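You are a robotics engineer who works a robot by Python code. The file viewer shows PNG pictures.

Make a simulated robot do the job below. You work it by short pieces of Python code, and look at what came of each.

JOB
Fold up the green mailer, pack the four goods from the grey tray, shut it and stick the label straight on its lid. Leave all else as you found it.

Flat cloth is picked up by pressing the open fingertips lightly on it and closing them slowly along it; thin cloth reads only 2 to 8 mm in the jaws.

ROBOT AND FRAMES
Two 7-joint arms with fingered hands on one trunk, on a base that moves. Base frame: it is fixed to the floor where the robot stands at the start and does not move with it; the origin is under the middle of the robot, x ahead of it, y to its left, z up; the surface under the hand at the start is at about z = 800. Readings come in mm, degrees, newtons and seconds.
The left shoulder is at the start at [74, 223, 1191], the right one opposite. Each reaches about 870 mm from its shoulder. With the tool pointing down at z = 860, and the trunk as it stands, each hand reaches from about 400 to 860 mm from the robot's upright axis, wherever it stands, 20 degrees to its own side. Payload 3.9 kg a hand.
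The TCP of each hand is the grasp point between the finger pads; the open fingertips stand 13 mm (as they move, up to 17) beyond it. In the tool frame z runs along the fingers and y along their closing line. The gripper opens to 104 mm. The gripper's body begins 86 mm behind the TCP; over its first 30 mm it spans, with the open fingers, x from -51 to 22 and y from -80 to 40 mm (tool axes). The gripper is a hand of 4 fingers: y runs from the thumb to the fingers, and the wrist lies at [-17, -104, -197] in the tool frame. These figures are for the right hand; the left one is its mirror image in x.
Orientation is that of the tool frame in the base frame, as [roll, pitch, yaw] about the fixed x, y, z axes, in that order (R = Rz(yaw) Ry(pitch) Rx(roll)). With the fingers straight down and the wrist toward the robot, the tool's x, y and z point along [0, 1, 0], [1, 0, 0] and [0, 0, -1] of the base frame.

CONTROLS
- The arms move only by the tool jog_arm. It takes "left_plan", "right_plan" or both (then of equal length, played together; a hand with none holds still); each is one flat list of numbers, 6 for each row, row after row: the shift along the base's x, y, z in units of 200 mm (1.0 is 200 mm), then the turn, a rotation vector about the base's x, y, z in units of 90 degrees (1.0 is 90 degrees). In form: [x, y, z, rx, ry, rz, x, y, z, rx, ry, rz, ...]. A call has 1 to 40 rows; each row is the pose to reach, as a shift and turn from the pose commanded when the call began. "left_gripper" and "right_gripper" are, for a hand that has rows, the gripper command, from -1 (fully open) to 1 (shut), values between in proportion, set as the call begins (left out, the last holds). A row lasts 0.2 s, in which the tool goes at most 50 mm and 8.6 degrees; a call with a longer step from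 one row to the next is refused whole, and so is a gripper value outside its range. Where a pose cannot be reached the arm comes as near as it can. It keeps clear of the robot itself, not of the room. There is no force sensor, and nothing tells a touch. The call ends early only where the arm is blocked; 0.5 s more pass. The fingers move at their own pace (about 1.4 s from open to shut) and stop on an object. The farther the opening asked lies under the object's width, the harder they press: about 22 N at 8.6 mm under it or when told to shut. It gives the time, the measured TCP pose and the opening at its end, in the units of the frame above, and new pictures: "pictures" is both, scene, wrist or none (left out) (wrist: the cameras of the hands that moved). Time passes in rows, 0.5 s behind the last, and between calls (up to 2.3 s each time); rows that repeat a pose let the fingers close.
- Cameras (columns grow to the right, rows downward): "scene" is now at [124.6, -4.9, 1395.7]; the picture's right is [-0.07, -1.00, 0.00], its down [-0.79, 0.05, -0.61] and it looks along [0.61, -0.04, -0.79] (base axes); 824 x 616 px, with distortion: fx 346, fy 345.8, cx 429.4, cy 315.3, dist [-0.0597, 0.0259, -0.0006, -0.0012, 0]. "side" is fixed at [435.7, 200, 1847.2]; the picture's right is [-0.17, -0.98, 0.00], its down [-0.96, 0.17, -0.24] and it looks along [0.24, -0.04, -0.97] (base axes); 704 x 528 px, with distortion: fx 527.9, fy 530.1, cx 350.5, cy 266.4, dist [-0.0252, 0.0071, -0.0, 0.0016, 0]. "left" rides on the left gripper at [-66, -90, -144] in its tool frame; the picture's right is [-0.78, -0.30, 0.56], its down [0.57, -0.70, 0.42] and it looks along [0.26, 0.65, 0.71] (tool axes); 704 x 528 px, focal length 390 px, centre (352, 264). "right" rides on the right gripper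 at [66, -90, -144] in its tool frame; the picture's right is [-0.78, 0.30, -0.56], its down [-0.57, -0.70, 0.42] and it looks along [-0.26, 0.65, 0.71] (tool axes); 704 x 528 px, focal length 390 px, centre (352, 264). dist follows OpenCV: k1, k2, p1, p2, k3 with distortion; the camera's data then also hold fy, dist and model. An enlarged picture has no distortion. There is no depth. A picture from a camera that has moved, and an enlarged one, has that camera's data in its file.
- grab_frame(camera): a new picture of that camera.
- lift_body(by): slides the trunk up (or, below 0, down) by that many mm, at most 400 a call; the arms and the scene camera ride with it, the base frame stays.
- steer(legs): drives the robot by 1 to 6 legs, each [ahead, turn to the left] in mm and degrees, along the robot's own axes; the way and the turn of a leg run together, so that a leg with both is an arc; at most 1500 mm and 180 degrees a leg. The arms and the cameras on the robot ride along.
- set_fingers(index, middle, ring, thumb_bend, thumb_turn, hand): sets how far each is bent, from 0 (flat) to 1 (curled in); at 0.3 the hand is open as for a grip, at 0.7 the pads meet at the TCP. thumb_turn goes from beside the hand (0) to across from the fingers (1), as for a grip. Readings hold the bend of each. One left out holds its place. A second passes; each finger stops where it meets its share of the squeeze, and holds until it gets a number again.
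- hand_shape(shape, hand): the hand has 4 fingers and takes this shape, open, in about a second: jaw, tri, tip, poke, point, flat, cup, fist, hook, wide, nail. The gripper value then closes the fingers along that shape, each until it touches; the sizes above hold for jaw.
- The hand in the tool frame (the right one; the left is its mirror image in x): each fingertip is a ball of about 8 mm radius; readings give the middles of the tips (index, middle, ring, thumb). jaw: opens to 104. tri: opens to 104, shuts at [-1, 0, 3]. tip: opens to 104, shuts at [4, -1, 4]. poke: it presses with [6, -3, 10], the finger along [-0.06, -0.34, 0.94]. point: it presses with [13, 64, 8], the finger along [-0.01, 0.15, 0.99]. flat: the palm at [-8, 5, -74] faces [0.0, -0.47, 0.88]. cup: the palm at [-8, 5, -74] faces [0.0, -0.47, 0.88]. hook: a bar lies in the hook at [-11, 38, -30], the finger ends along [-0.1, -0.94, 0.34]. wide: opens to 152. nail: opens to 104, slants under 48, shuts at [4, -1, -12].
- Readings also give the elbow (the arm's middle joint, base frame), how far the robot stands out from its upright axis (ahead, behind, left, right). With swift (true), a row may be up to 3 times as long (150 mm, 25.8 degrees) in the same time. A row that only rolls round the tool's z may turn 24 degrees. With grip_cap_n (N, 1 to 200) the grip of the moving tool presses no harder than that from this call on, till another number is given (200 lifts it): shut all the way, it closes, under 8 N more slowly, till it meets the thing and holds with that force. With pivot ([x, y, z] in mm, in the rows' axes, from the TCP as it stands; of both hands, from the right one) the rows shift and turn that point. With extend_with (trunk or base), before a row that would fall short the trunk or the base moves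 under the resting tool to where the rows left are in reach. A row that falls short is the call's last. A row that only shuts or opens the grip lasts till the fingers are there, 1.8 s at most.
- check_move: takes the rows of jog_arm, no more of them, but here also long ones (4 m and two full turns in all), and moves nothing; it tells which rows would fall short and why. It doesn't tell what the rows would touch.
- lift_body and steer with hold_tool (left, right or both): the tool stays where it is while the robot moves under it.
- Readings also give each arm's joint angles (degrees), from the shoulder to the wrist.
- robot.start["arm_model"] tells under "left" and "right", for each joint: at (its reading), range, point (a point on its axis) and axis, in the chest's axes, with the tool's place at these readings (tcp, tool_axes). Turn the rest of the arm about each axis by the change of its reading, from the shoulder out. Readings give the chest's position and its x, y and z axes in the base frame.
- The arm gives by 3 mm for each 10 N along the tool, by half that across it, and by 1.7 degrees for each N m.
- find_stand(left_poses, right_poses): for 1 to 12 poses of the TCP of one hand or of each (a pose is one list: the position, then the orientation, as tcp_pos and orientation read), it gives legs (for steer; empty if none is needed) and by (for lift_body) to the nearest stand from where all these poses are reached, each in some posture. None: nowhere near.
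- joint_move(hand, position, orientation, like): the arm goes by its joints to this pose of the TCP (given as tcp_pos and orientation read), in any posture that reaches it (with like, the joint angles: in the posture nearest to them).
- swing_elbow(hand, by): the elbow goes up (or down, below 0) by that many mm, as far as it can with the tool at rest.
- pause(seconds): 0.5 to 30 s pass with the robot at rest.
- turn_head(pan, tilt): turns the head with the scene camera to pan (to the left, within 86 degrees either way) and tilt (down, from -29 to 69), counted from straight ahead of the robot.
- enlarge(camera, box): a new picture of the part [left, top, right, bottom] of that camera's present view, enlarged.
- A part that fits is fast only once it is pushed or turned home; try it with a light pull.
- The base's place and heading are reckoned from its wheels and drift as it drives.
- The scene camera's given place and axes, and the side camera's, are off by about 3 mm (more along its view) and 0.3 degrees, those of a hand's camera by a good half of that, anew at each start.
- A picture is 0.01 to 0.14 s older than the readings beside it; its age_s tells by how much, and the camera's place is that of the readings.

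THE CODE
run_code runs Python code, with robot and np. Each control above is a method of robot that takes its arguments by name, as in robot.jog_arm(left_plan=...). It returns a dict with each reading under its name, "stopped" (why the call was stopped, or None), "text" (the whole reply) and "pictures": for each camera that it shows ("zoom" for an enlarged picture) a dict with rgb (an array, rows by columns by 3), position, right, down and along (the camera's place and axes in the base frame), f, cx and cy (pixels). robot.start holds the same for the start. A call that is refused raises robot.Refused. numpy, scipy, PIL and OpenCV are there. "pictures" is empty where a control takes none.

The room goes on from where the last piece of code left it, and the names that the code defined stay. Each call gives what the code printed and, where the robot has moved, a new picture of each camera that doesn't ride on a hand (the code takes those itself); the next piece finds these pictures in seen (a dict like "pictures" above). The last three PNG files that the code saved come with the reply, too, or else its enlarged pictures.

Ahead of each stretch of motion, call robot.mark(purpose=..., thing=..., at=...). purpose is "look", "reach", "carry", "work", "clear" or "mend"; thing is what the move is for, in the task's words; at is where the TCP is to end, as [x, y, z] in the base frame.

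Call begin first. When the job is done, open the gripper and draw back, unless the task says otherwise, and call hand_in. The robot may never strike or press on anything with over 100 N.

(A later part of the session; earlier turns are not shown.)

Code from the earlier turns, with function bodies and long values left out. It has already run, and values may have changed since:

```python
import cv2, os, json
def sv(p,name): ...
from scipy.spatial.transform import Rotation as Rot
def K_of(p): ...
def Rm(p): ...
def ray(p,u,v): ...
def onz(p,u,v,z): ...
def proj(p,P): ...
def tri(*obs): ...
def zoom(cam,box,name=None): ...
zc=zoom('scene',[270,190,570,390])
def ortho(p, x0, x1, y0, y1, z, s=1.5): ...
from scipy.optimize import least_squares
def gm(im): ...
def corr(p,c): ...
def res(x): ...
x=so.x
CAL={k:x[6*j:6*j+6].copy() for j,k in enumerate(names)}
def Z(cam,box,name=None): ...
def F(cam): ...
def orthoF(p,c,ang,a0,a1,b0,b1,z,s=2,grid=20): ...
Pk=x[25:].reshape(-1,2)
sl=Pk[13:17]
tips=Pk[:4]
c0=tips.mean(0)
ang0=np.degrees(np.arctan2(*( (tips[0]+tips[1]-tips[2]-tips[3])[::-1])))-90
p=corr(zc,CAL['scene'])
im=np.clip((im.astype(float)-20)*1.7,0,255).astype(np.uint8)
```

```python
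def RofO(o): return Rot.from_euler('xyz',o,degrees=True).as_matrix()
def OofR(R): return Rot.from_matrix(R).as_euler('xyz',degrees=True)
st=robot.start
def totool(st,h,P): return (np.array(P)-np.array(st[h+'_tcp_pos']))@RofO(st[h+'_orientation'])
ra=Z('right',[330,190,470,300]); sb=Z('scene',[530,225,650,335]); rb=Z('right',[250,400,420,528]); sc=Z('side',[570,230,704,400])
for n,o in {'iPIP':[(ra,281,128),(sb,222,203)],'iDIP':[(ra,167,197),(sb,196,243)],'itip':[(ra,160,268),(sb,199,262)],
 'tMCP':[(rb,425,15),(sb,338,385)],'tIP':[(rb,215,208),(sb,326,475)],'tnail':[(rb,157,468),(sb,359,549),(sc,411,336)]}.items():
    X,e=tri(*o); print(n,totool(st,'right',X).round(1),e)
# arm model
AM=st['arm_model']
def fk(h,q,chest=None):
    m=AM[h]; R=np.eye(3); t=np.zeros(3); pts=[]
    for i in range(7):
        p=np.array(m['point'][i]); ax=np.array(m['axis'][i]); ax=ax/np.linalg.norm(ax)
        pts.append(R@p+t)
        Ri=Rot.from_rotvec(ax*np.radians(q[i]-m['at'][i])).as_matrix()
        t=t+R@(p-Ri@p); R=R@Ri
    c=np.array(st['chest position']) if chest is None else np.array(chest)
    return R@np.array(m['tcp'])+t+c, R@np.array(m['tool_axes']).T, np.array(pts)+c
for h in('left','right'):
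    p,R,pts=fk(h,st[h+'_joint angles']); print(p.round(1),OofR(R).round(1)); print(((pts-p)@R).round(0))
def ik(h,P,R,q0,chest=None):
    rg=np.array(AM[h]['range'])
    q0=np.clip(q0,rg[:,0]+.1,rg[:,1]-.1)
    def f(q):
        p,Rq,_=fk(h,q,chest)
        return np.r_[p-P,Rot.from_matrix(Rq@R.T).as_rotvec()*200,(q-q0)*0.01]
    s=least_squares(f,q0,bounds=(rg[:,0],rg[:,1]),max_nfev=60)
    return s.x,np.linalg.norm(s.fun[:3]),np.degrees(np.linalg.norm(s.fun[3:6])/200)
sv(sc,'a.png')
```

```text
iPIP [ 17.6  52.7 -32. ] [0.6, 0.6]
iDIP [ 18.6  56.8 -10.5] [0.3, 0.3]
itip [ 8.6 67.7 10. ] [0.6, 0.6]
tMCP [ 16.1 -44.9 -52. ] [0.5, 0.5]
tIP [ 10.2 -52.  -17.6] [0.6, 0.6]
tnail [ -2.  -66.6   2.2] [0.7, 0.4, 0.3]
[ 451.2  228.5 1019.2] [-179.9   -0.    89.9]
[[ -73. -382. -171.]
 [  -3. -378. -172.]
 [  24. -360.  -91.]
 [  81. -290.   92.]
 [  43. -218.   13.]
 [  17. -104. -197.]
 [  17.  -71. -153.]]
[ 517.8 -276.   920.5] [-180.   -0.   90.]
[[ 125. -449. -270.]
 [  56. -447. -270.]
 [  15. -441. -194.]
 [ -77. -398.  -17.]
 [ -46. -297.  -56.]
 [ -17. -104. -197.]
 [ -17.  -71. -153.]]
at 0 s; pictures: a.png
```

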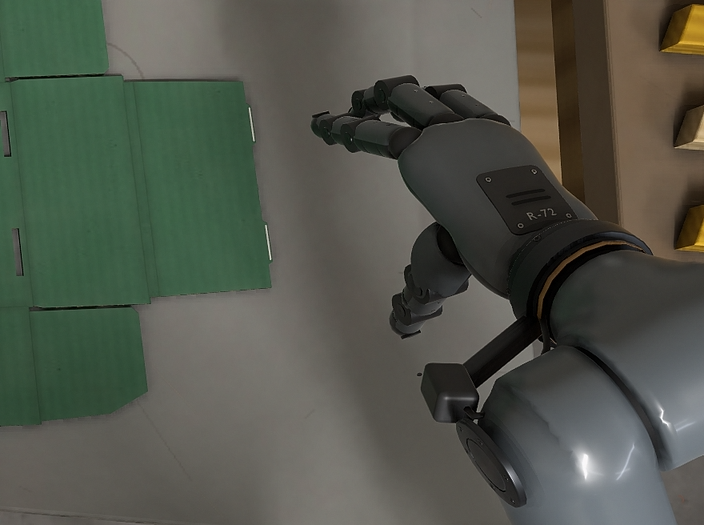

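```python
from scipy.spatial.transform import Slerp
R0=np.array([[0,1,0],[1,0,0],[0,0,-1.]])
BOX={'c':np.array([605.6,0.3]),'ang':-7.8,'z':800.0}
def Rz(d): return Rot.from_euler('z',d,degrees=True).as_matrix()
def Ry(d): return Rot.from_euler('y',d,degrees=True).as_matrix()
def Rx(d): return Rot.from_euler('x',d,degrees=True).as_matrix()
def W(a,b,h): return np.r_[BOX['c'],BOX['z']]+Rz(BOX['ang'])@np.array([a,b,h],float)
def B(P): return (np.array(P,float)-np.r_[BOX['c'],BOX['z']])@Rz(BOX['ang'])
def ori(yaw=0,fwd=0,side=0,world=False):
    # fwd>0: fingers swing ahead (wrist sinks); side>0: fingers swing to the hand's left
    return Rz((0 if world else BOX['ang'])+yaw)@Rx(side)@Ry(-fwd)@R0
def pose(pt,R,off=(0,0,0)): return (np.array(pt,float)-R@np.array(off,float),R)
last=dict(robot.start)
CMD={h:(np.array(last[h+'_tcp_pos']),RofO(last[h+'_orientation'])) for h in('left','right')}
def meas(h): return np.array(last[h+'_tcp_pos']),RofO(last[h+'_orientation'])
def tips(h):
    P,R=meas(h); return np.array(last[h+'_fingertips'])@R.T+P
def upd(r):
    last.update({k:v for k,v in r.items() if k!='pictures'}); return r
def rep(hs=('left','right')):
    print('t',last['clock'],'stopped',last['stopped'])
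    for h in hs:
        P,R=meas(h); print(h,'tcp',P,'box',B(P).round(1),'meas-cmd(box)',(B(P)-B(CMD[h][0])).round(1),'rot',np.degrees(Rot.from_matrix(R@CMD[h][1].T).as_rotvec()).round(1),'w',last[h+'_grip_width'],last[h+'_bend'])
        print('   tips box',B(tips(h)).round(1).tolist(),'q',last[h+'_joint angles'])
def angd(A,B_): return np.degrees(Rot.from_matrix(A@B_.T).magnitude())
def lerp(p,q,t):
    return (p[0]+(q[0]-p[0])*t, Rot.from_rotvec(Rot.from_matrix(q[1]@p[1].T).as_rotvec()*t).as_matrix()@p[1])
def nseg(p,q,step): return max(1,int(np.ceil(max(np.linalg.norm(q[0]-p[0])/step,angd(p[1],q[1])/8.0)-1e-6)))
def build(paths,step=40,smooth=0):
    # paths: {hand:[(P,R[,step]),...]} ; equal lengths are synchronised per segment
    hs=list(paths); rows={h:[] for h in hs}
    sync=len(set(len(v) for v in paths.values()))==1
    if sync:
        cur={h:CMD[h] for h in hs}
        for i in range(len(paths[hs[0]])):
            n=max(nseg(cur[h],paths[h][i],paths[h][i][2] if len(paths[h][i])>2 else step) for h in hs)
            for h in hs:
                rows[h]+=[lerp(cur[h],paths[h][i],(k+1)/n) for k in range(n)]; cur[h]=paths[h][i]
    else:
        for h in hs: rows[h]=build({h:paths[h]},step)[h]
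        n=max(len(v) for v in rows.values())
        for h in hs: rows[h]+=[rows[h][-1]]*(n-len(rows[h]))
    for _ in range(smooth):
        for h in hs:
            r=[CMD[h]]+rows[h]
            rows[h]=[lerp(r[i],lerp(r[i-1],r[i+1],.5),.5) for i in range(1,len(r)-1)]+[r[-1]]
    return rows
def flat(h,rows):
    P0,Rc=CMD[h]; o=[]
    for P,R in rows: o+=list((P-P0)/200)+list(Rot.from_matrix(R@Rc.T).as_rotvec()/(np.pi/2))
    return [float(v) for v in o]
def gv(w): return float(np.clip(1-2*w/104.,-1,1))
def play(rows,lg=None,rg=None,**kw):
    n=len(next(iter(rows.values())))
    for s in range(0,n,40):
        a={h+'_plan':flat(h,rows[h][s:s+40]) for h in rows}
        if s==0:
            if lg is not None: a['left_gripper']=lg
            if rg is not None: a['right_gripper']=rg
        r=upd(robot.jog_arm(**a,**kw))
        for h in rows: CMD[h]=rows[h][s:s+40][-1]
        if r['stopped']:
            print('STOPPED',r['text'][:900]); break
    return r
def go(L=None,R=None,lg=None,rg=None,step=40,smooth=0,**kw):
    paths={h:v for h,v in(('left',L),('right',R)) if v}
    return play(build(paths,step,smooth),lg,rg,**kw)
def chk(L=None,R=None,step=40,smooth=0):
    paths={h:v for h,v in(('left',L),('right',R)) if v}
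    rows=build(paths,step,smooth); n=len(next(iter(rows.values()))); k=int(np.ceil(n/40))
    r=robot.check_move(**{h+'_plan':flat(h,rows[h][::-1][::k][::-1]) for h in rows}); print(n,'rows:',r['text'][:700])
def mark(p,t,at): robot.mark(purpose=p,thing=t,at=[float(round(v,1)) for v in at])
Lh=pose(W(12,62,45),ori(-70)); Rh=pose(W(-140,-60,45),ori(0,15))
chk(L=[Lh,pose(W(12,62,12),ori(-70))],R=[Rh,pose(W(-140,-60,5),ori(0,15))])
print(ik('left',*Lh,np.array(last['left_joint angles'])),ik('right',*Rh,np.array(last['right_joint angles'])))
```

```text
11 rows: every row is in reach
left fingertips at the last pose, as now bent (base frame): [[627.0, 0.0, 809.0], [650.0, 4.0, 808.0], [674.0, 9.0, 812.0], [614.0, 119.0, 811.0]]
right fingertips at the last pose, as now bent (base frame): [[519.0, -36.0, 818.0], [517.0, -59.0, 817.0], [512.0, -83.0, 821.0], [403.0, -32.0, 789.0]]
(array([ 38.17667758,   8.24177404, -12.26192552,  75.93464322,
        48.17009391, -86.86777984, -51.26301232]), np.float64(0.0042866050265516105), np.float64(0.0013044005033910513)) (array([ -1.99602714,  14.82402088, -51.54025756, 118.1218177 ,
       -37.25136918, -78.61080557,  60.35006885]), np.float64(0.0018676674201959535), np.float64(0.0011393718914794824))
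at 0 s; pictures: scene, side
```

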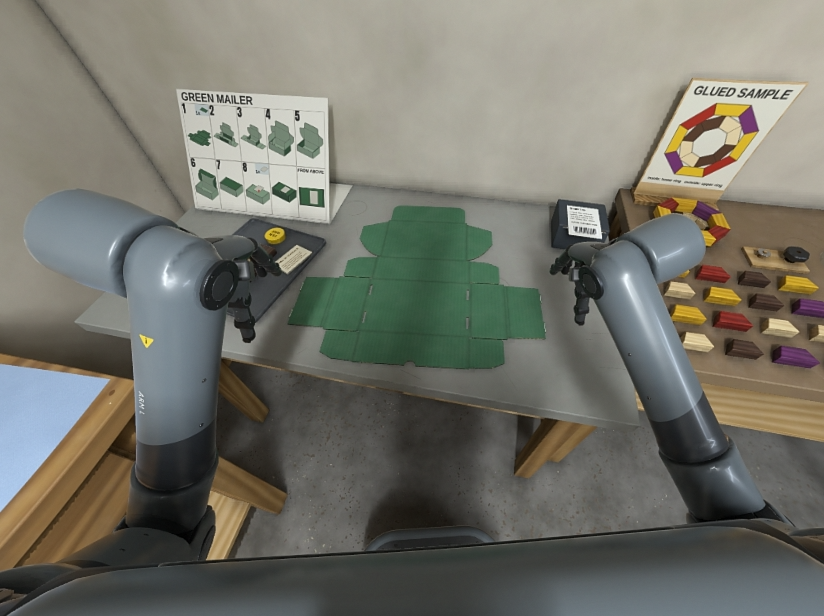

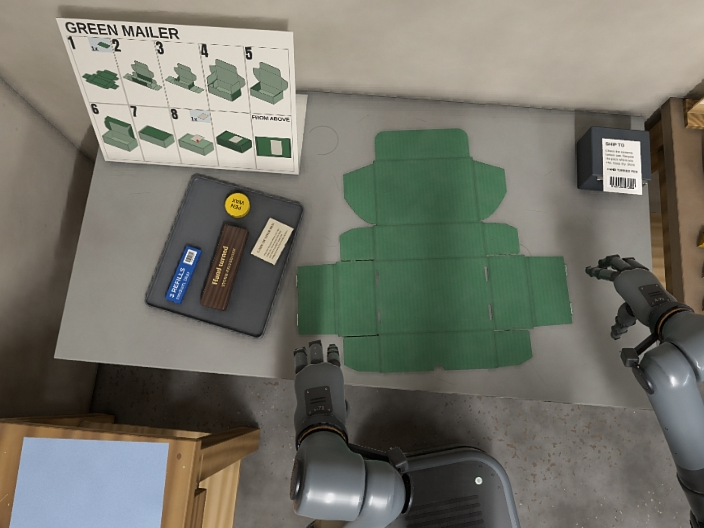

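```python
REF={'side':F('side'),'scene':F('scene'),'tray':zoom('side',[130,160,320,350]),'label':zoom('side',[560,110,680,210]),'labelc':zoom('scene',[535,185,635,260]),'card':zoom('side',[200,110,300,175]),'cardc':zoom('scene',[265,160,340,215])}
Rh=pose(W(-145,-60,35),ori(0,10)); Lh=pose(W(12,62,35),ori(-70))
mark('reach','green mailer: front wall',Rh[0])
upd(robot.hand_shape(shape='nail',hand='right'))
go(L=[Lh],R=[Rh],lg=gv(64),rg=gv(36),step=35)
rep(); print(last['right_fingertips'],last['left_fingertips'])
pr=F('right'); pl=F('left'); sv(pr,'a.png'); sv(pl,'b.png')
```

```text
t 3.4 stopped None
left tcp [628.4  63.  835.9] box [14.1 65.2 35.9] meas-cmd(box) [2.1 3.2 0.9] rot [ 0.2  0.  -0. ] w 64.8 [0.45, 0.46, 0.46, 0.45, 0.99]
   tips box [[19.3, 23.8, 31.8], [38.4, 32.9, 31.9], [59.6, 39.1, 35.8], [-0.1, 103.7, 33.2]] q [39.0, 16.3, -21.0, 76.3, 57.6, -80.9, -48.2]
right tcp [451.6 -38.7 832.6] box [-147.3  -59.5   32.6] meas-cmd(box) [-2.3  0.5 -2.4] rot [-0.2  0.1 -0. ] w 34.6 [0.68, 0.93, 0.95, 0.48, 1.0]
   tips box [[-125.9, -51.0, 47.3], [-159.6, -70.2, 77.3], [-163.7, -89.5, 83.6], [-175.6, -58.7, 41.4]] q [-2.0, 12.6, -50.7, 117.5, -33.5, -81.5, 57.6]
[[8.5, 23.6, -10.8], [-10.8, -4.5, -46.1], [-30.1, -7.4, -53.0], [0.8, -26.4, -13.5]] [[-9.3, 40.7, 4.0], [11.8, 38.7, 3.9], [33.8, 40.1, 0.0], [-0.2, -41.0, 2.8]]
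at 3 s; pictures: scene, side, a.png, b.png
```

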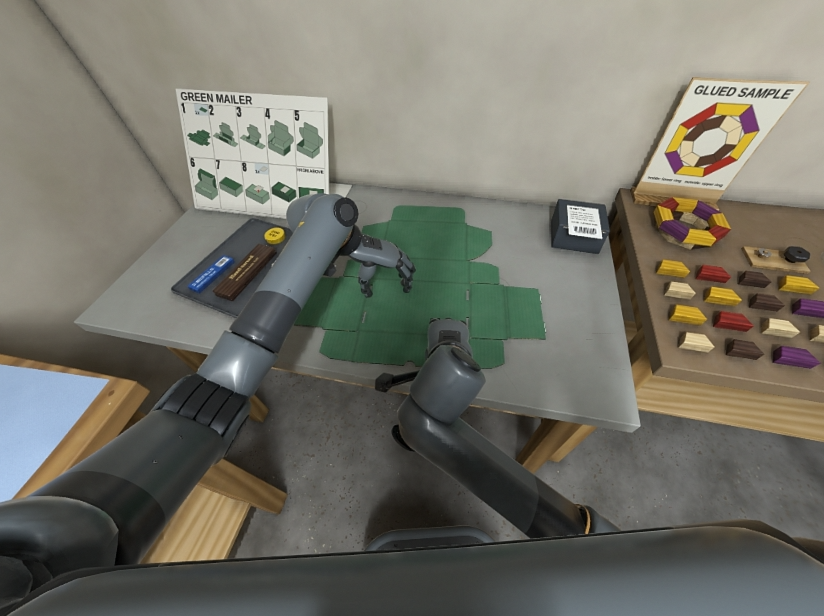

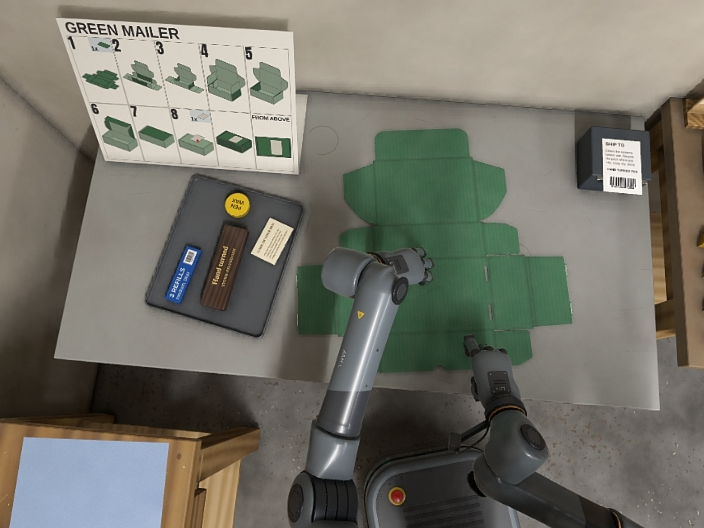

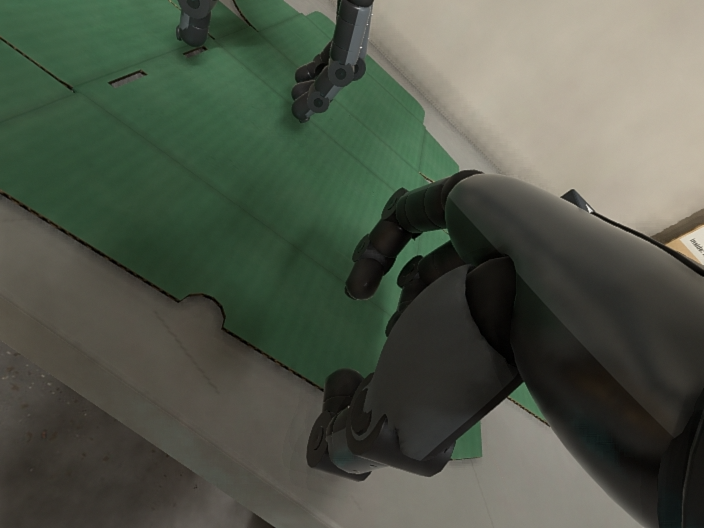

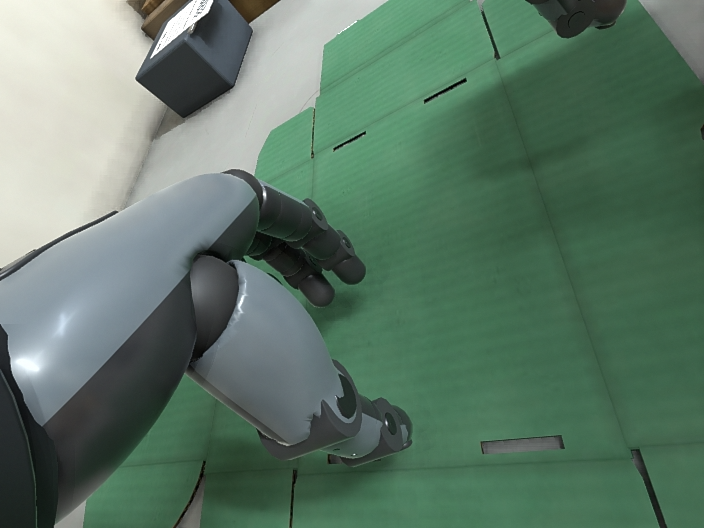

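```python
r=robot.grab_frame(camera='right'); print(r['text'])
for h in('left','right'):
    p,R,_=fk(h,last[h+'_joint angles'],last['chest position']); print(h,p.round(1),last[h+'_tcp_pos'],CMD[h][0].round(1))
print(last['chest position'],last['chest axes'],last['robot x, y, heading'])
za=Z('right',[290,220,420,480],'a.png'); zb=Z('left',[500,0,660,70],'b.png'); zc2=Z('right',[160,0,400,140],'c.png')
```

```text
taken
left [627.   65.8 836.2] [628.4, 63.0, 835.9] [625.9  60.1 835. ]
right [451.4 -36.5 833.7] [451.6, -38.7, 832.6] [453.8 -39.5 835. ]
[-0.4, 2.3, 1191.1] [[1.0, -0.0001, -0.0004], [0.0001, 1.0, 0.0002], [0.0004, -0.0002, 1.0]] [1.5, -2.5, 0.1]
at 3 s; pictures: a.png, b.png, c.png
```

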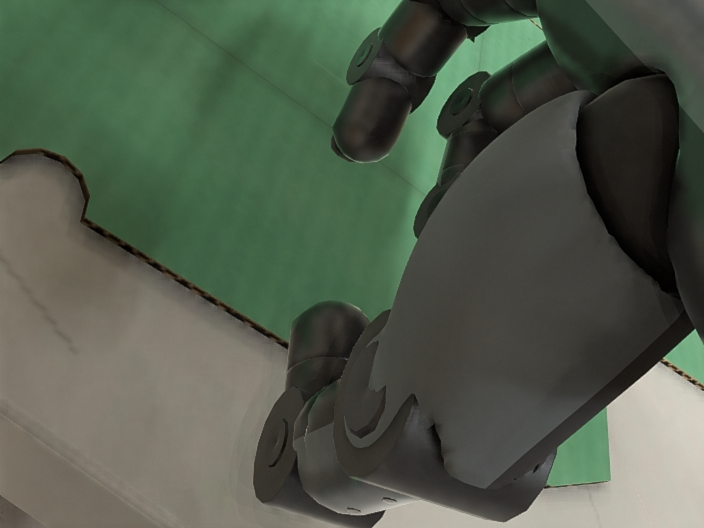

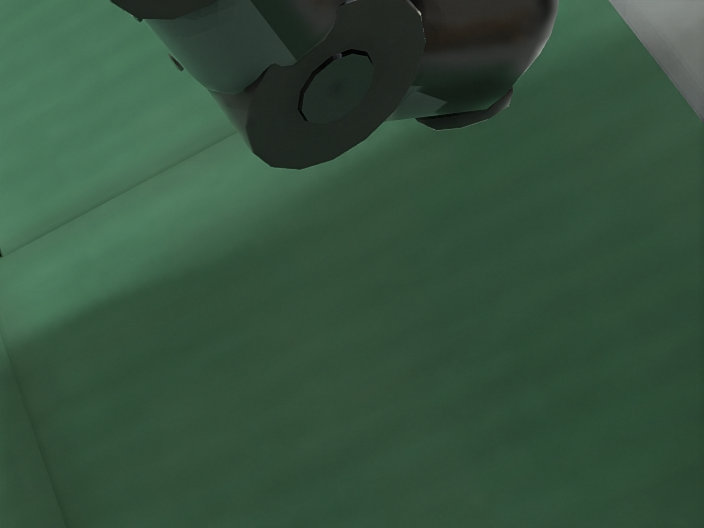

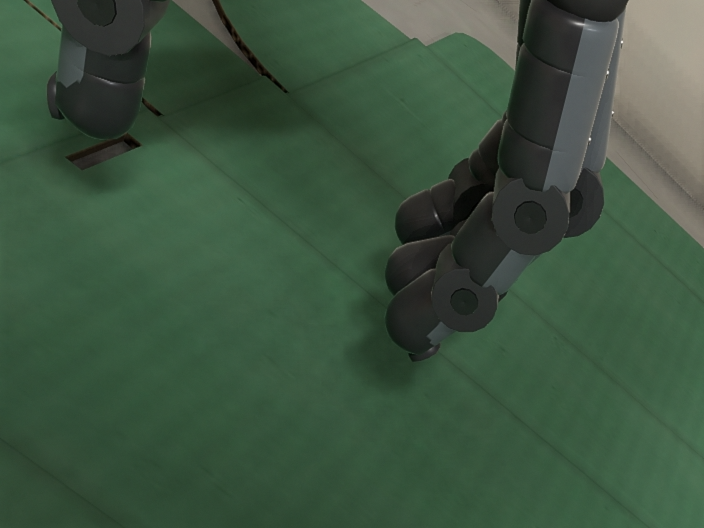

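```python
for h in CMD: CMD[h]=meas(h)
X,e=tri((za,278,445),(zb,336,88)); print('IP pin',totool(last,'right',X).round(1),e)
def ontoolx(p,u,v,h,x):
    o,r=ray(p,u,v); P,R=meas(h); o=(o-P)@R; r=r@R; return (o+r*(x-o[0])/r[0]).round(1)
for n,uv in {'nail tip':(512,92),'nail low':(490,115),'nail heel':(420,122),'ball tip':(556,10),'disc low':(295,168)}.items():
    print(n,[ontoolx(zb,*uv,'right',x).tolist() for x in (0,6,10)])
print('index nail',ontoolx(za,334,145,'right',13),ontoolx(za,350,162,'right',13))
# overlay of fingertip balls, to check the cameras
def over(p,name,hs=('left','right')):
    im=p['rgb'].copy()
    for h in hs:
        for T in tips(h):
            d=(T-p['position'])@p['along']
            if d>10:
                u,v=proj(p,T)[0]
                if abs(u)<3000 and abs(v)<3000: cv2.circle(im,(int(u),int(v)),int(8*p['f']/d),(255,255,0),1)
    sv(im,name)
over(zb,'a.png'); over(zc2,'b.png')
for uv in [(88,220),(180,280),(285,344)]: print([B(onz(za,*uv,z)).round(1).tolist() for z in (800,802)])
pr=F('right'); pl=F('left')
sv(np.hstack([orthoF(p,BOX['c'],BOX['ang'],-180,160,-150,150,801,2.2) for p in (pr,pl)]),'c.png')
```

```text
IP pin [-49.2  -3.   54.5] [25.0, 25.0]
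nail tip [[-0.0, 16.5, 6.4], [6.0, 18.9, 1.9], [10.0, 20.5, -1.1]]
nail low [[0.0, 18.4, 8.1], [6.0, 20.7, 3.6], [10.0, 22.3, 0.5]]
nail heel [[0.0, 25.2, 5.8], [6.0, 27.3, 1.3], [10.0, 28.7, -1.6]]
ball tip [[0.0, 13.5, -0.9], [6.0, 16.0, -5.1], [10.0, 17.6, -8.0]]
disc low [[-0.0, 37.2, 5.6], [6.0, 39.0, 1.2], [10.0, 40.1, -1.8]]
index nail [13.  18.5 -9.4] [ 13.    7.7 -21.5]
[[-150.7, -13.4, 0.0], [-152.1, -13.1, 2.0]]
[[-151.4, -39.3, 0.0], [-152.8, -38.7, 2.0]]
[[-151.3, -70.7, 0.0], [-152.6, -69.8, 2.0]]
at 3 s; pictures: a.png, b.png, c.png
```

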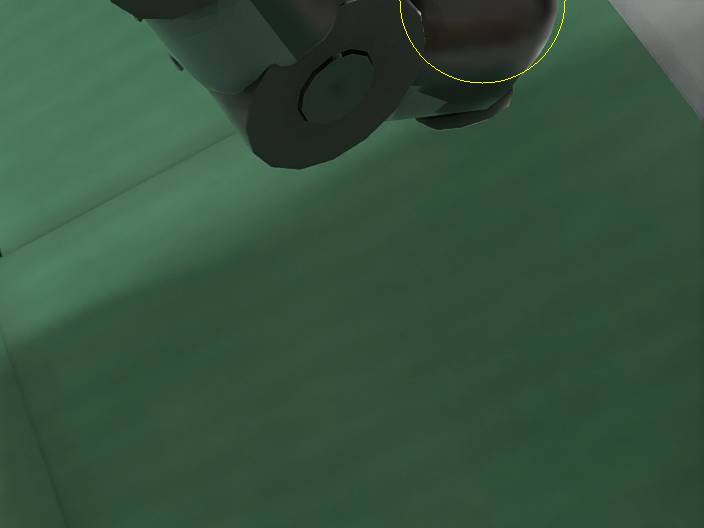

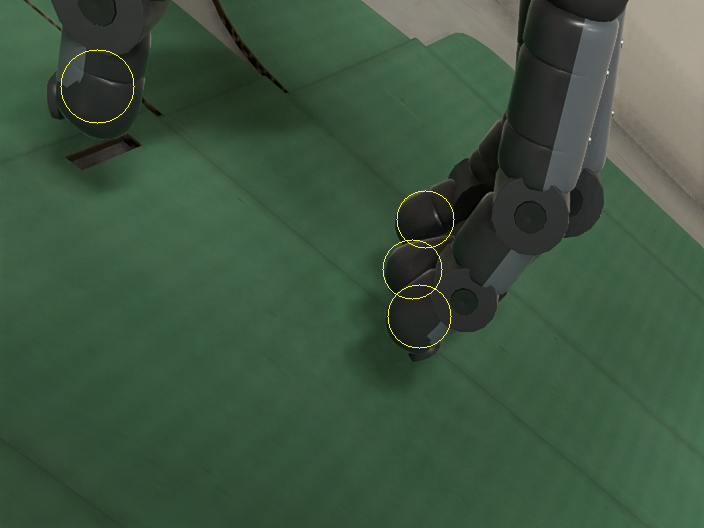

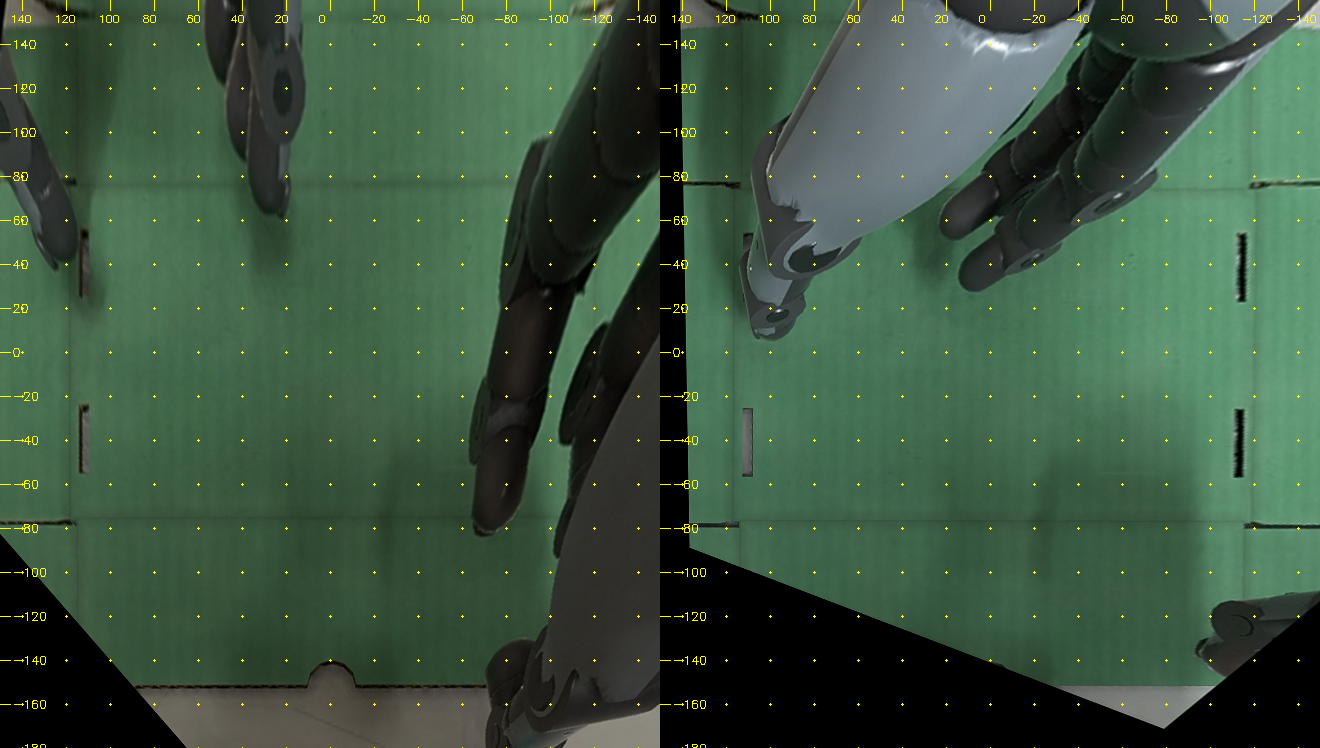

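```python
print('thumb IP',ontoolx(za,278,445,'right',10.5),'index DIP',ontoolx(zb,336,88,'right',17))
def shift(h,da=0,db=0,dh=0,base=None):
    P,R=CMD[h] if base is None else base
    return (P+Rz(BOX['ang'])@np.array([da,db,dh],float),R)
l1=shift('left',0,-2,-18); l2=shift('left',0,-2,-24.5)
r1=shift('right',10,0,-25); r2=shift('right',10,0,-31.5)
mark('reach','green mailer: floor and front wall',r2[0])
go(L=[(*l1,12),(*l2,4)],R=[(*r1,12),(*r2,4)])
rep(); print(last['right_fingertips'],last['left_fingertips'])
za=Z('right',[270,280,420,480],'a.png'); Z('left',[480,0,704,120],'b.png')
```

```text
thumb IP [ 10.5 -51.1 -29.1] index DIP [ 17.   38.8 -13.7]
t 4.8 stopped None
left tcp [626.6  58.  814.5] box [13.  60.  14.5] meas-cmd(box) [-1.1 -3.2  3.1] rot [-0.2 -0.4  0.1] w 64.9 [0.45, 0.46, 0.46, 0.45, 0.99]
   tips box [[18.3, 18.6, 10.5], [37.4, 27.7, 10.7], [58.5, 34.0, 14.7], [-1.3, 98.5, 11.6]] q [38.3, 15.3, -21.9, 74.1, 56.8, -78.1, -49.7]
right tcp [463.9 -38.7 805.6] box [-135.1  -57.9    5.6] meas-cmd(box) [2.2 1.7 4.5] rot [ 0.1 -0.   0.1] w 34.6 [0.68, 0.93, 0.95, 0.48, 1.0]
   tips box [[-113.7, -49.3, 20.3], [-147.4, -68.6, 50.3], [-151.4, -87.9, 56.6], [-163.4, -57.1, 14.4]] q [-1.9, 12.9, -49.7, 112.5, -33.1, -76.6, 59.9]
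[[8.5, 23.6, -10.8], [-10.8, -4.5, -46.1], [-30.1, -7.4, -53.0], [0.8, -26.4, -13.5]] [[-9.3, 40.7, 4.0], [11.8, 38.7, 3.9], [33.8, 40.1, 0.0], [-0.2, -41.0, 2.8]]
at 5 s; pictures: scene, side, a.png, b.png
```

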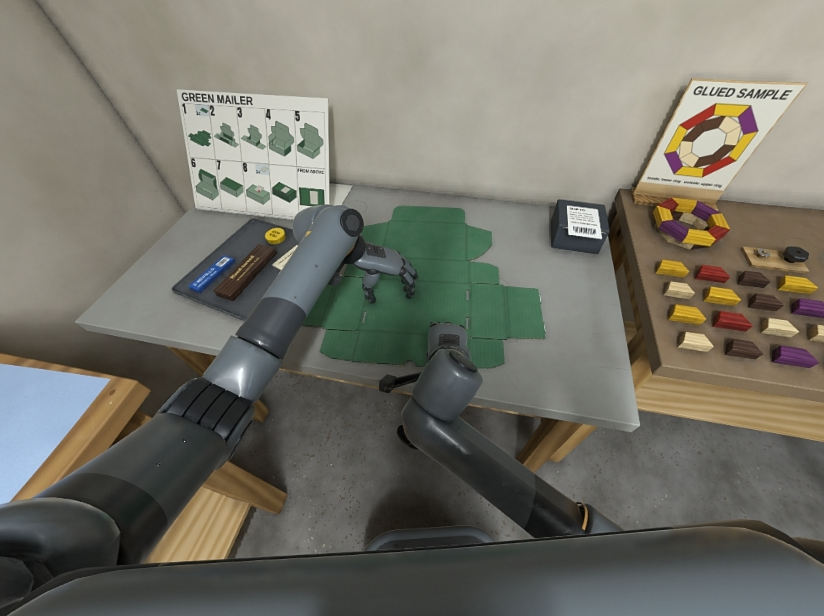

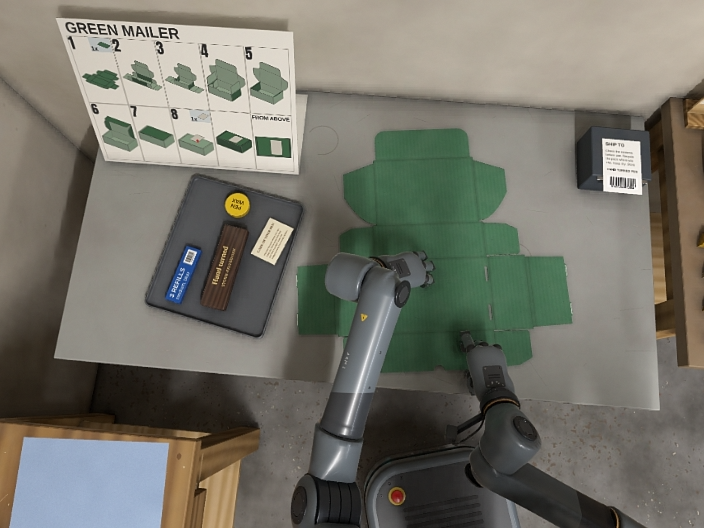

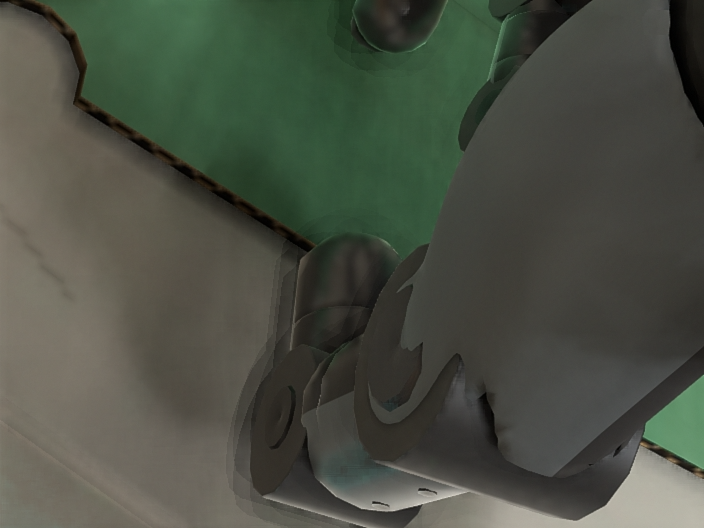

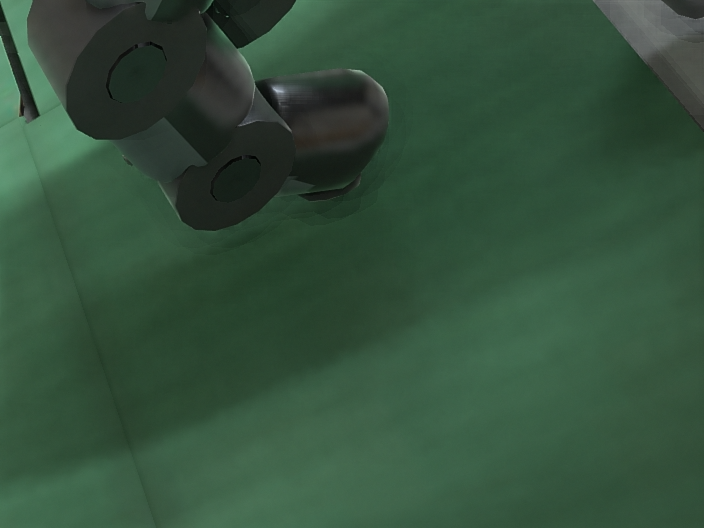

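```python
pr2=F('right'); pl2=F('left')
sv(np.hstack([orthoF(p,BOX['c'],BOX['ang'],-180,100,-100,150,801,2.6,10) for p in (pr,pr2)]),'a.png')
sv(np.hstack([orthoF(p,BOX['c'],BOX['ang'],-180,100,-130,130,801,2.6,10) for p in (pl,pl2)]),'b.png')
print(pr2['position'],meas('right')[0]+meas('right')[1]@np.array([66,-90,-144]),last['chest position'])
```

```text
[358.8  40.6 929.4] [360.37766354  42.11977653 931.86673978] [-0.2, -0.8, 1191.0]
at 5 s; pictures: a.png, b.png
```

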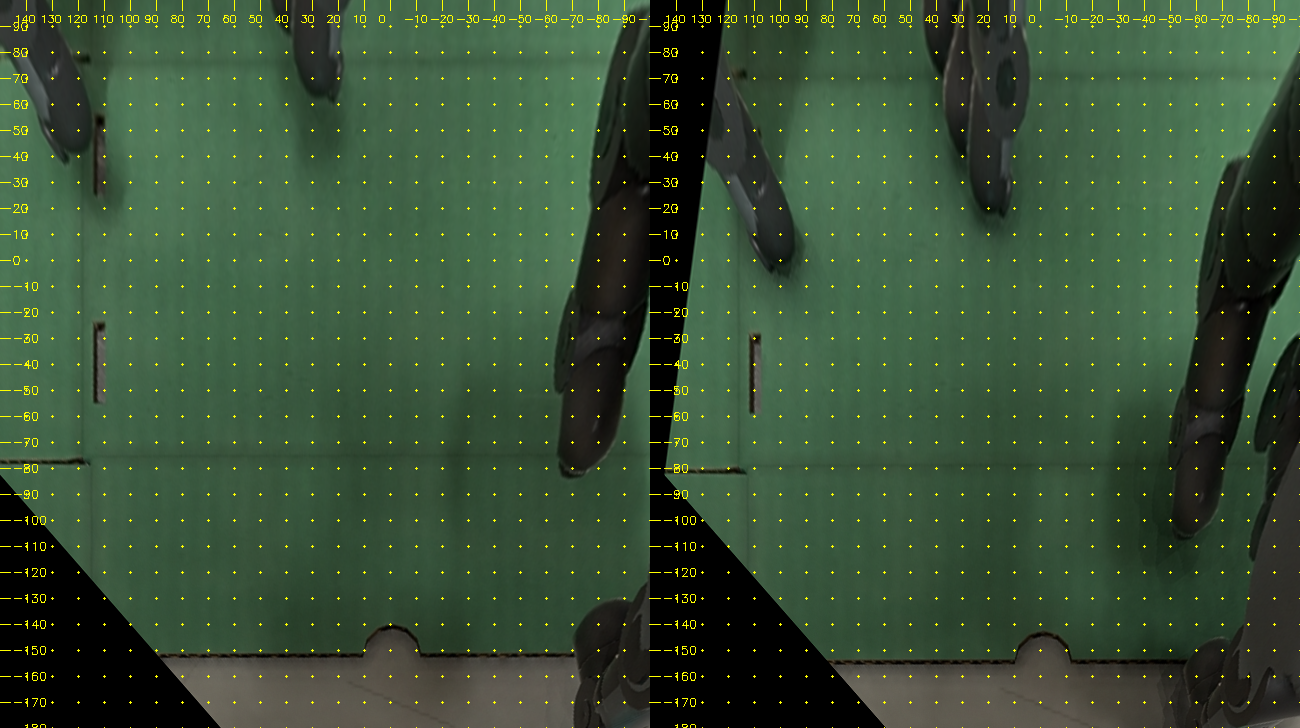

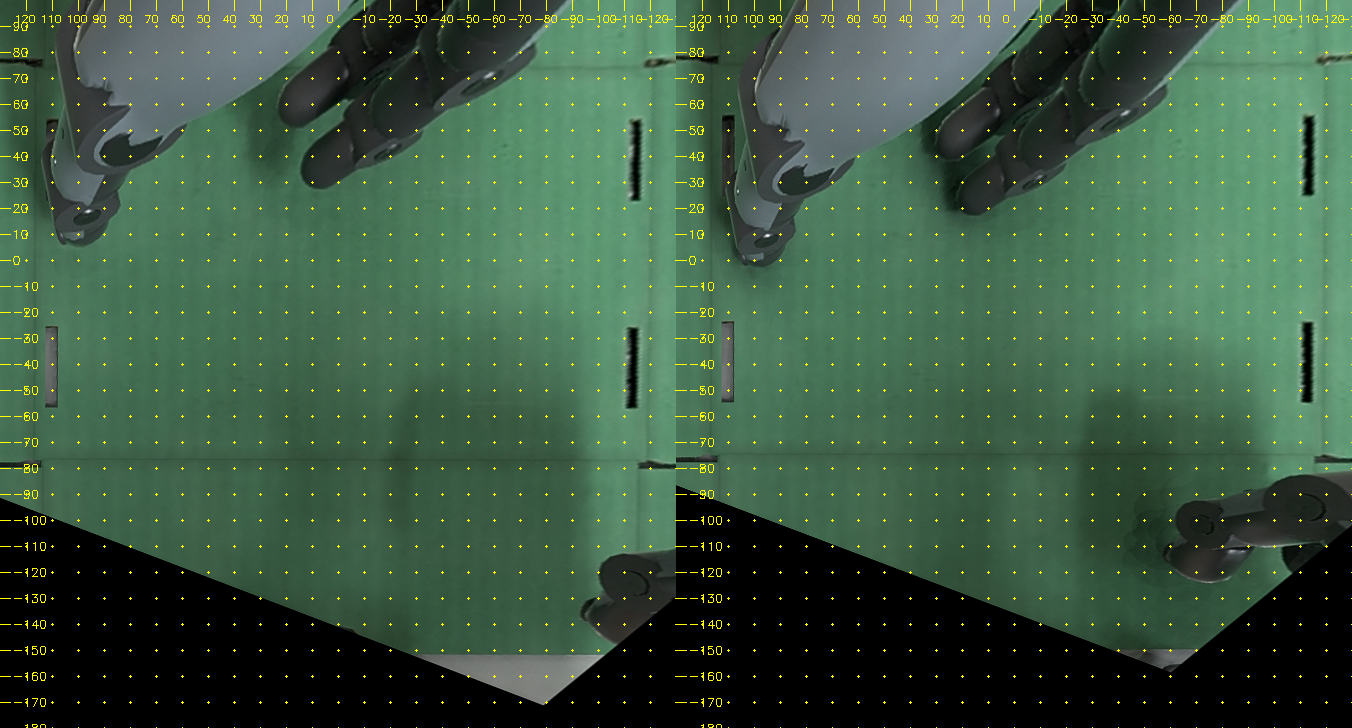

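```python
CMD['left']=(shift('left',-1.2,-1.6,-0.4)[0],ori(-70)); CMD['right']=(shift('right',1.5,0.3,1.5)[0],ori(0,10))
zl0=Z('left',[480,0,704,120]); zr0=Z('right',[200,250,420,480])
r1=shift('right',1,0,-2.5); r2=shift('right',10,0,-2.5)
mark('work','green mailer: front wall',r2[0])
go(R=[(*r1,3),(*r2,3)])
rep()
zl1=Z('left',[480,0,704,120]); zr1=Z('right',[200,250,420,480])
sv(np.hstack([zl0['rgb'],zl1['rgb']]),'a.png'); sv(np.hstack([zr0['rgb'],zr1['rgb']]),'b.png')
```

```text
t 6.1 stopped None
left tcp [626.2  58.2 814.6] box [12.6 60.2 14.6] meas-cmd(box) [-0.3 -1.5  3.6] rot [-0.2 -0.5  0.3] w 64.6 [0.45, 0.45, 0.46, 0.45, 0.99]
   tips box [[18.0, 18.8, 10.7], [36.7, 26.3, 11.6], [58.2, 34.3, 15.0], [-1.8, 98.5, 11.6]] q [38.2, 15.3, -21.8, 74.2, 56.9, -78.1, -49.7]
right tcp [474.1 -41.6 802.6] box [-124.6  -59.4    2.6] meas-cmd(box) [ 1.2 -0.1  2.5] rot [-0.1  0.2  0.1] w 34.8 [0.68, 0.93, 0.95, 0.48, 1.0]
   tips box [[-103.2, -50.8, 17.2], [-136.9, -70.1, 47.3], [-140.9, -89.4, 53.6], [-152.3, -60.3, 11.1]] q [-0.6, 12.6, -48.5, 111.0, -31.7, -75.9, 59.4]
at 6 s; pictures: scene, side, a.png, b.png
```

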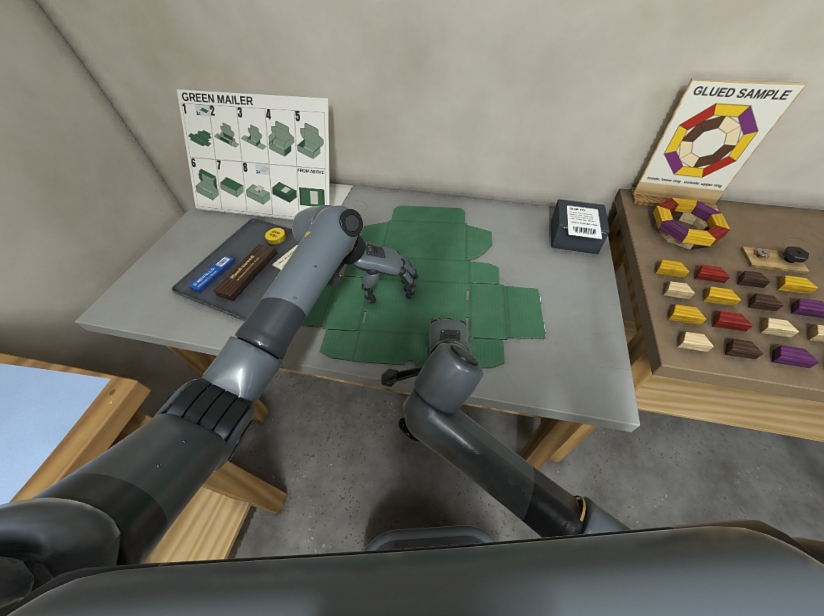

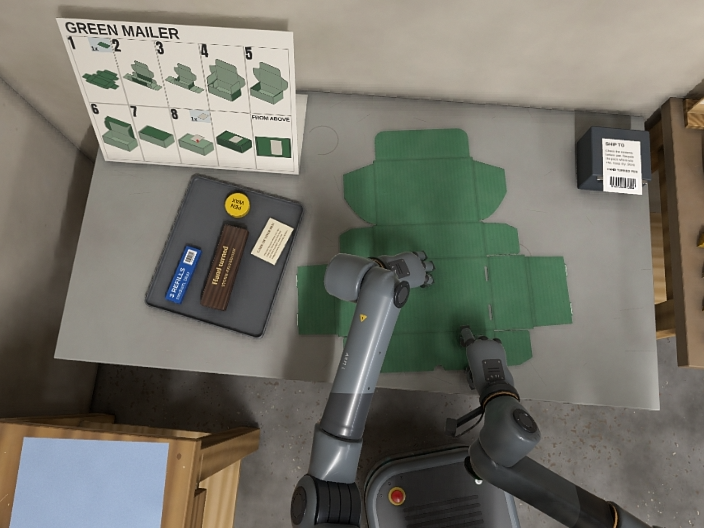

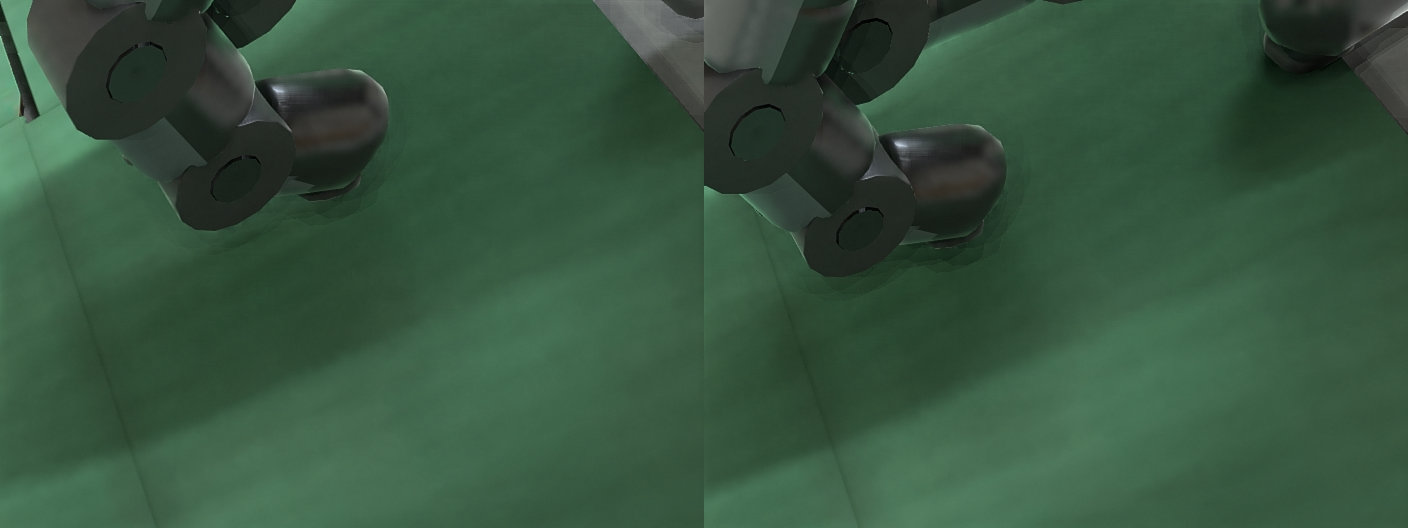

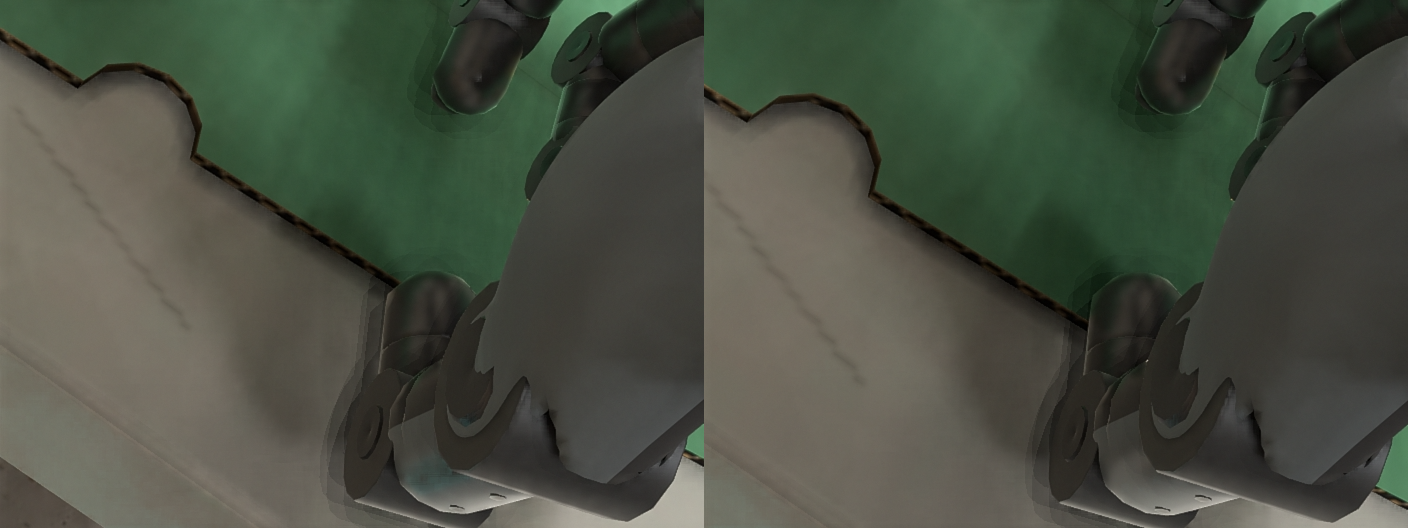

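```python
zt=Z('left',[630,0,704,55]); over(zt,'a.png')
def nail_report():
    pass
print(zt['position'], meas('left')[0]+meas('left')[1]@np.array([-66,-90,-144]))
for h in('left','right'):
    p,R,_=fk(h,last[h+'_joint angles'],[0,0,1191.1]); print(h,'fk',B(p).round(1),'read',B(last[h+'_tcp_pos']).round(1),'cmd',B(CMD[h][0]).round(1))
zt2=Z('right',[180,20,340,140]); over(zt2,'b.png')
```

```text
[541.4 133.2 959.2] [541.14529814 132.30000423 957.66252851]
left fk [13.8 60.7 15.8] read [12.6 60.2 14.6] cmd [12.9 61.6 11. ]
right fk [-124.2  -59.5    2.6] read [-124.6  -59.4    2.6] cmd [-1.258e+02 -5.920e+01  1.000e-01]
at 6 s; pictures: a.png, b.png
```

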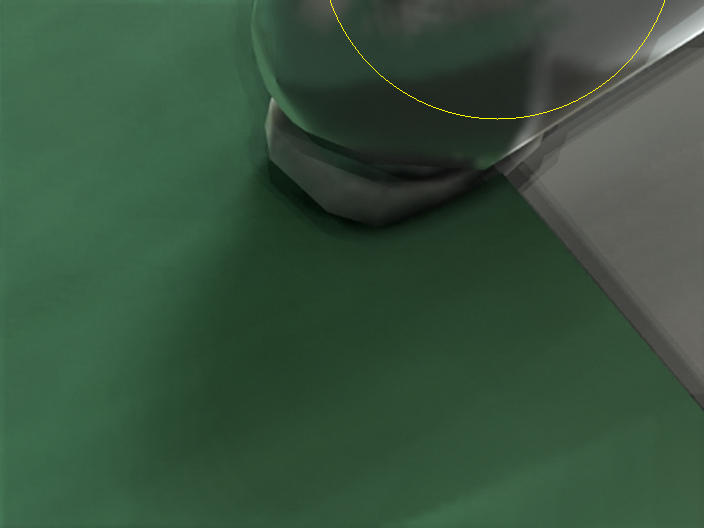

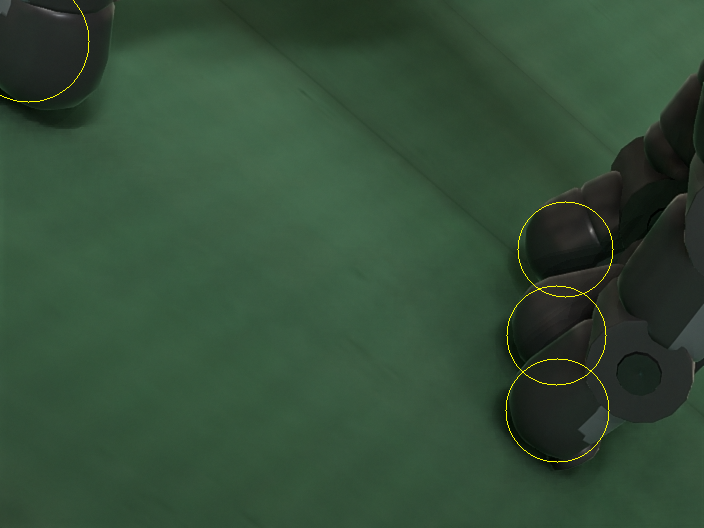

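```python
for uv in [(380,226),(325,210),(268,160),(500,168),(704,410)]: print(uv,B(onz(zt,*uv,801.7)).round(1))
r1=shift('right',-13,0,0.5); r2=shift('right',-13,0,-4.5); r3=shift('right',-4,0,-4.5)
mark('mend','green mailer: front wall',r3[0])
go(R=[(*r1,7),(*r2,3),(*r3,3)])
rep(['right'])
zt=Z('left',[630,0,704,55],'a.png'); zr1=Z('right',[200,250,420,480],'b.png')
```

```text
(380, 226) [-147.1  -57.3    1.7]
(325, 210) [-145.9  -60.1    1.7]
(268, 160) [-145.4  -65.1    1.7]
(500, 168) [-151.6  -57.3    1.7]
(704, 410) [-151.6  -37.4    1.7]
t 7.9 stopped None
right tcp [469.3 -40.8 800.6] box [-129.5  -59.2    0.6] meas-cmd(box) [0.3 0.  5. ] rot [0.  0.1 0.3] w 35.3 [0.68, 0.93, 0.95, 0.46, 1.0]
   tips box [[-108.1, -50.6, 15.3], [-141.8, -70.1, 45.2], [-145.7, -89.4, 51.5], [-158.7, -59.0, 8.4]] q [-1.5, 12.6, -48.8, 111.2, -32.3, -75.5, 59.6]
at 8 s; pictures: scene, side, a.png, b.png
```

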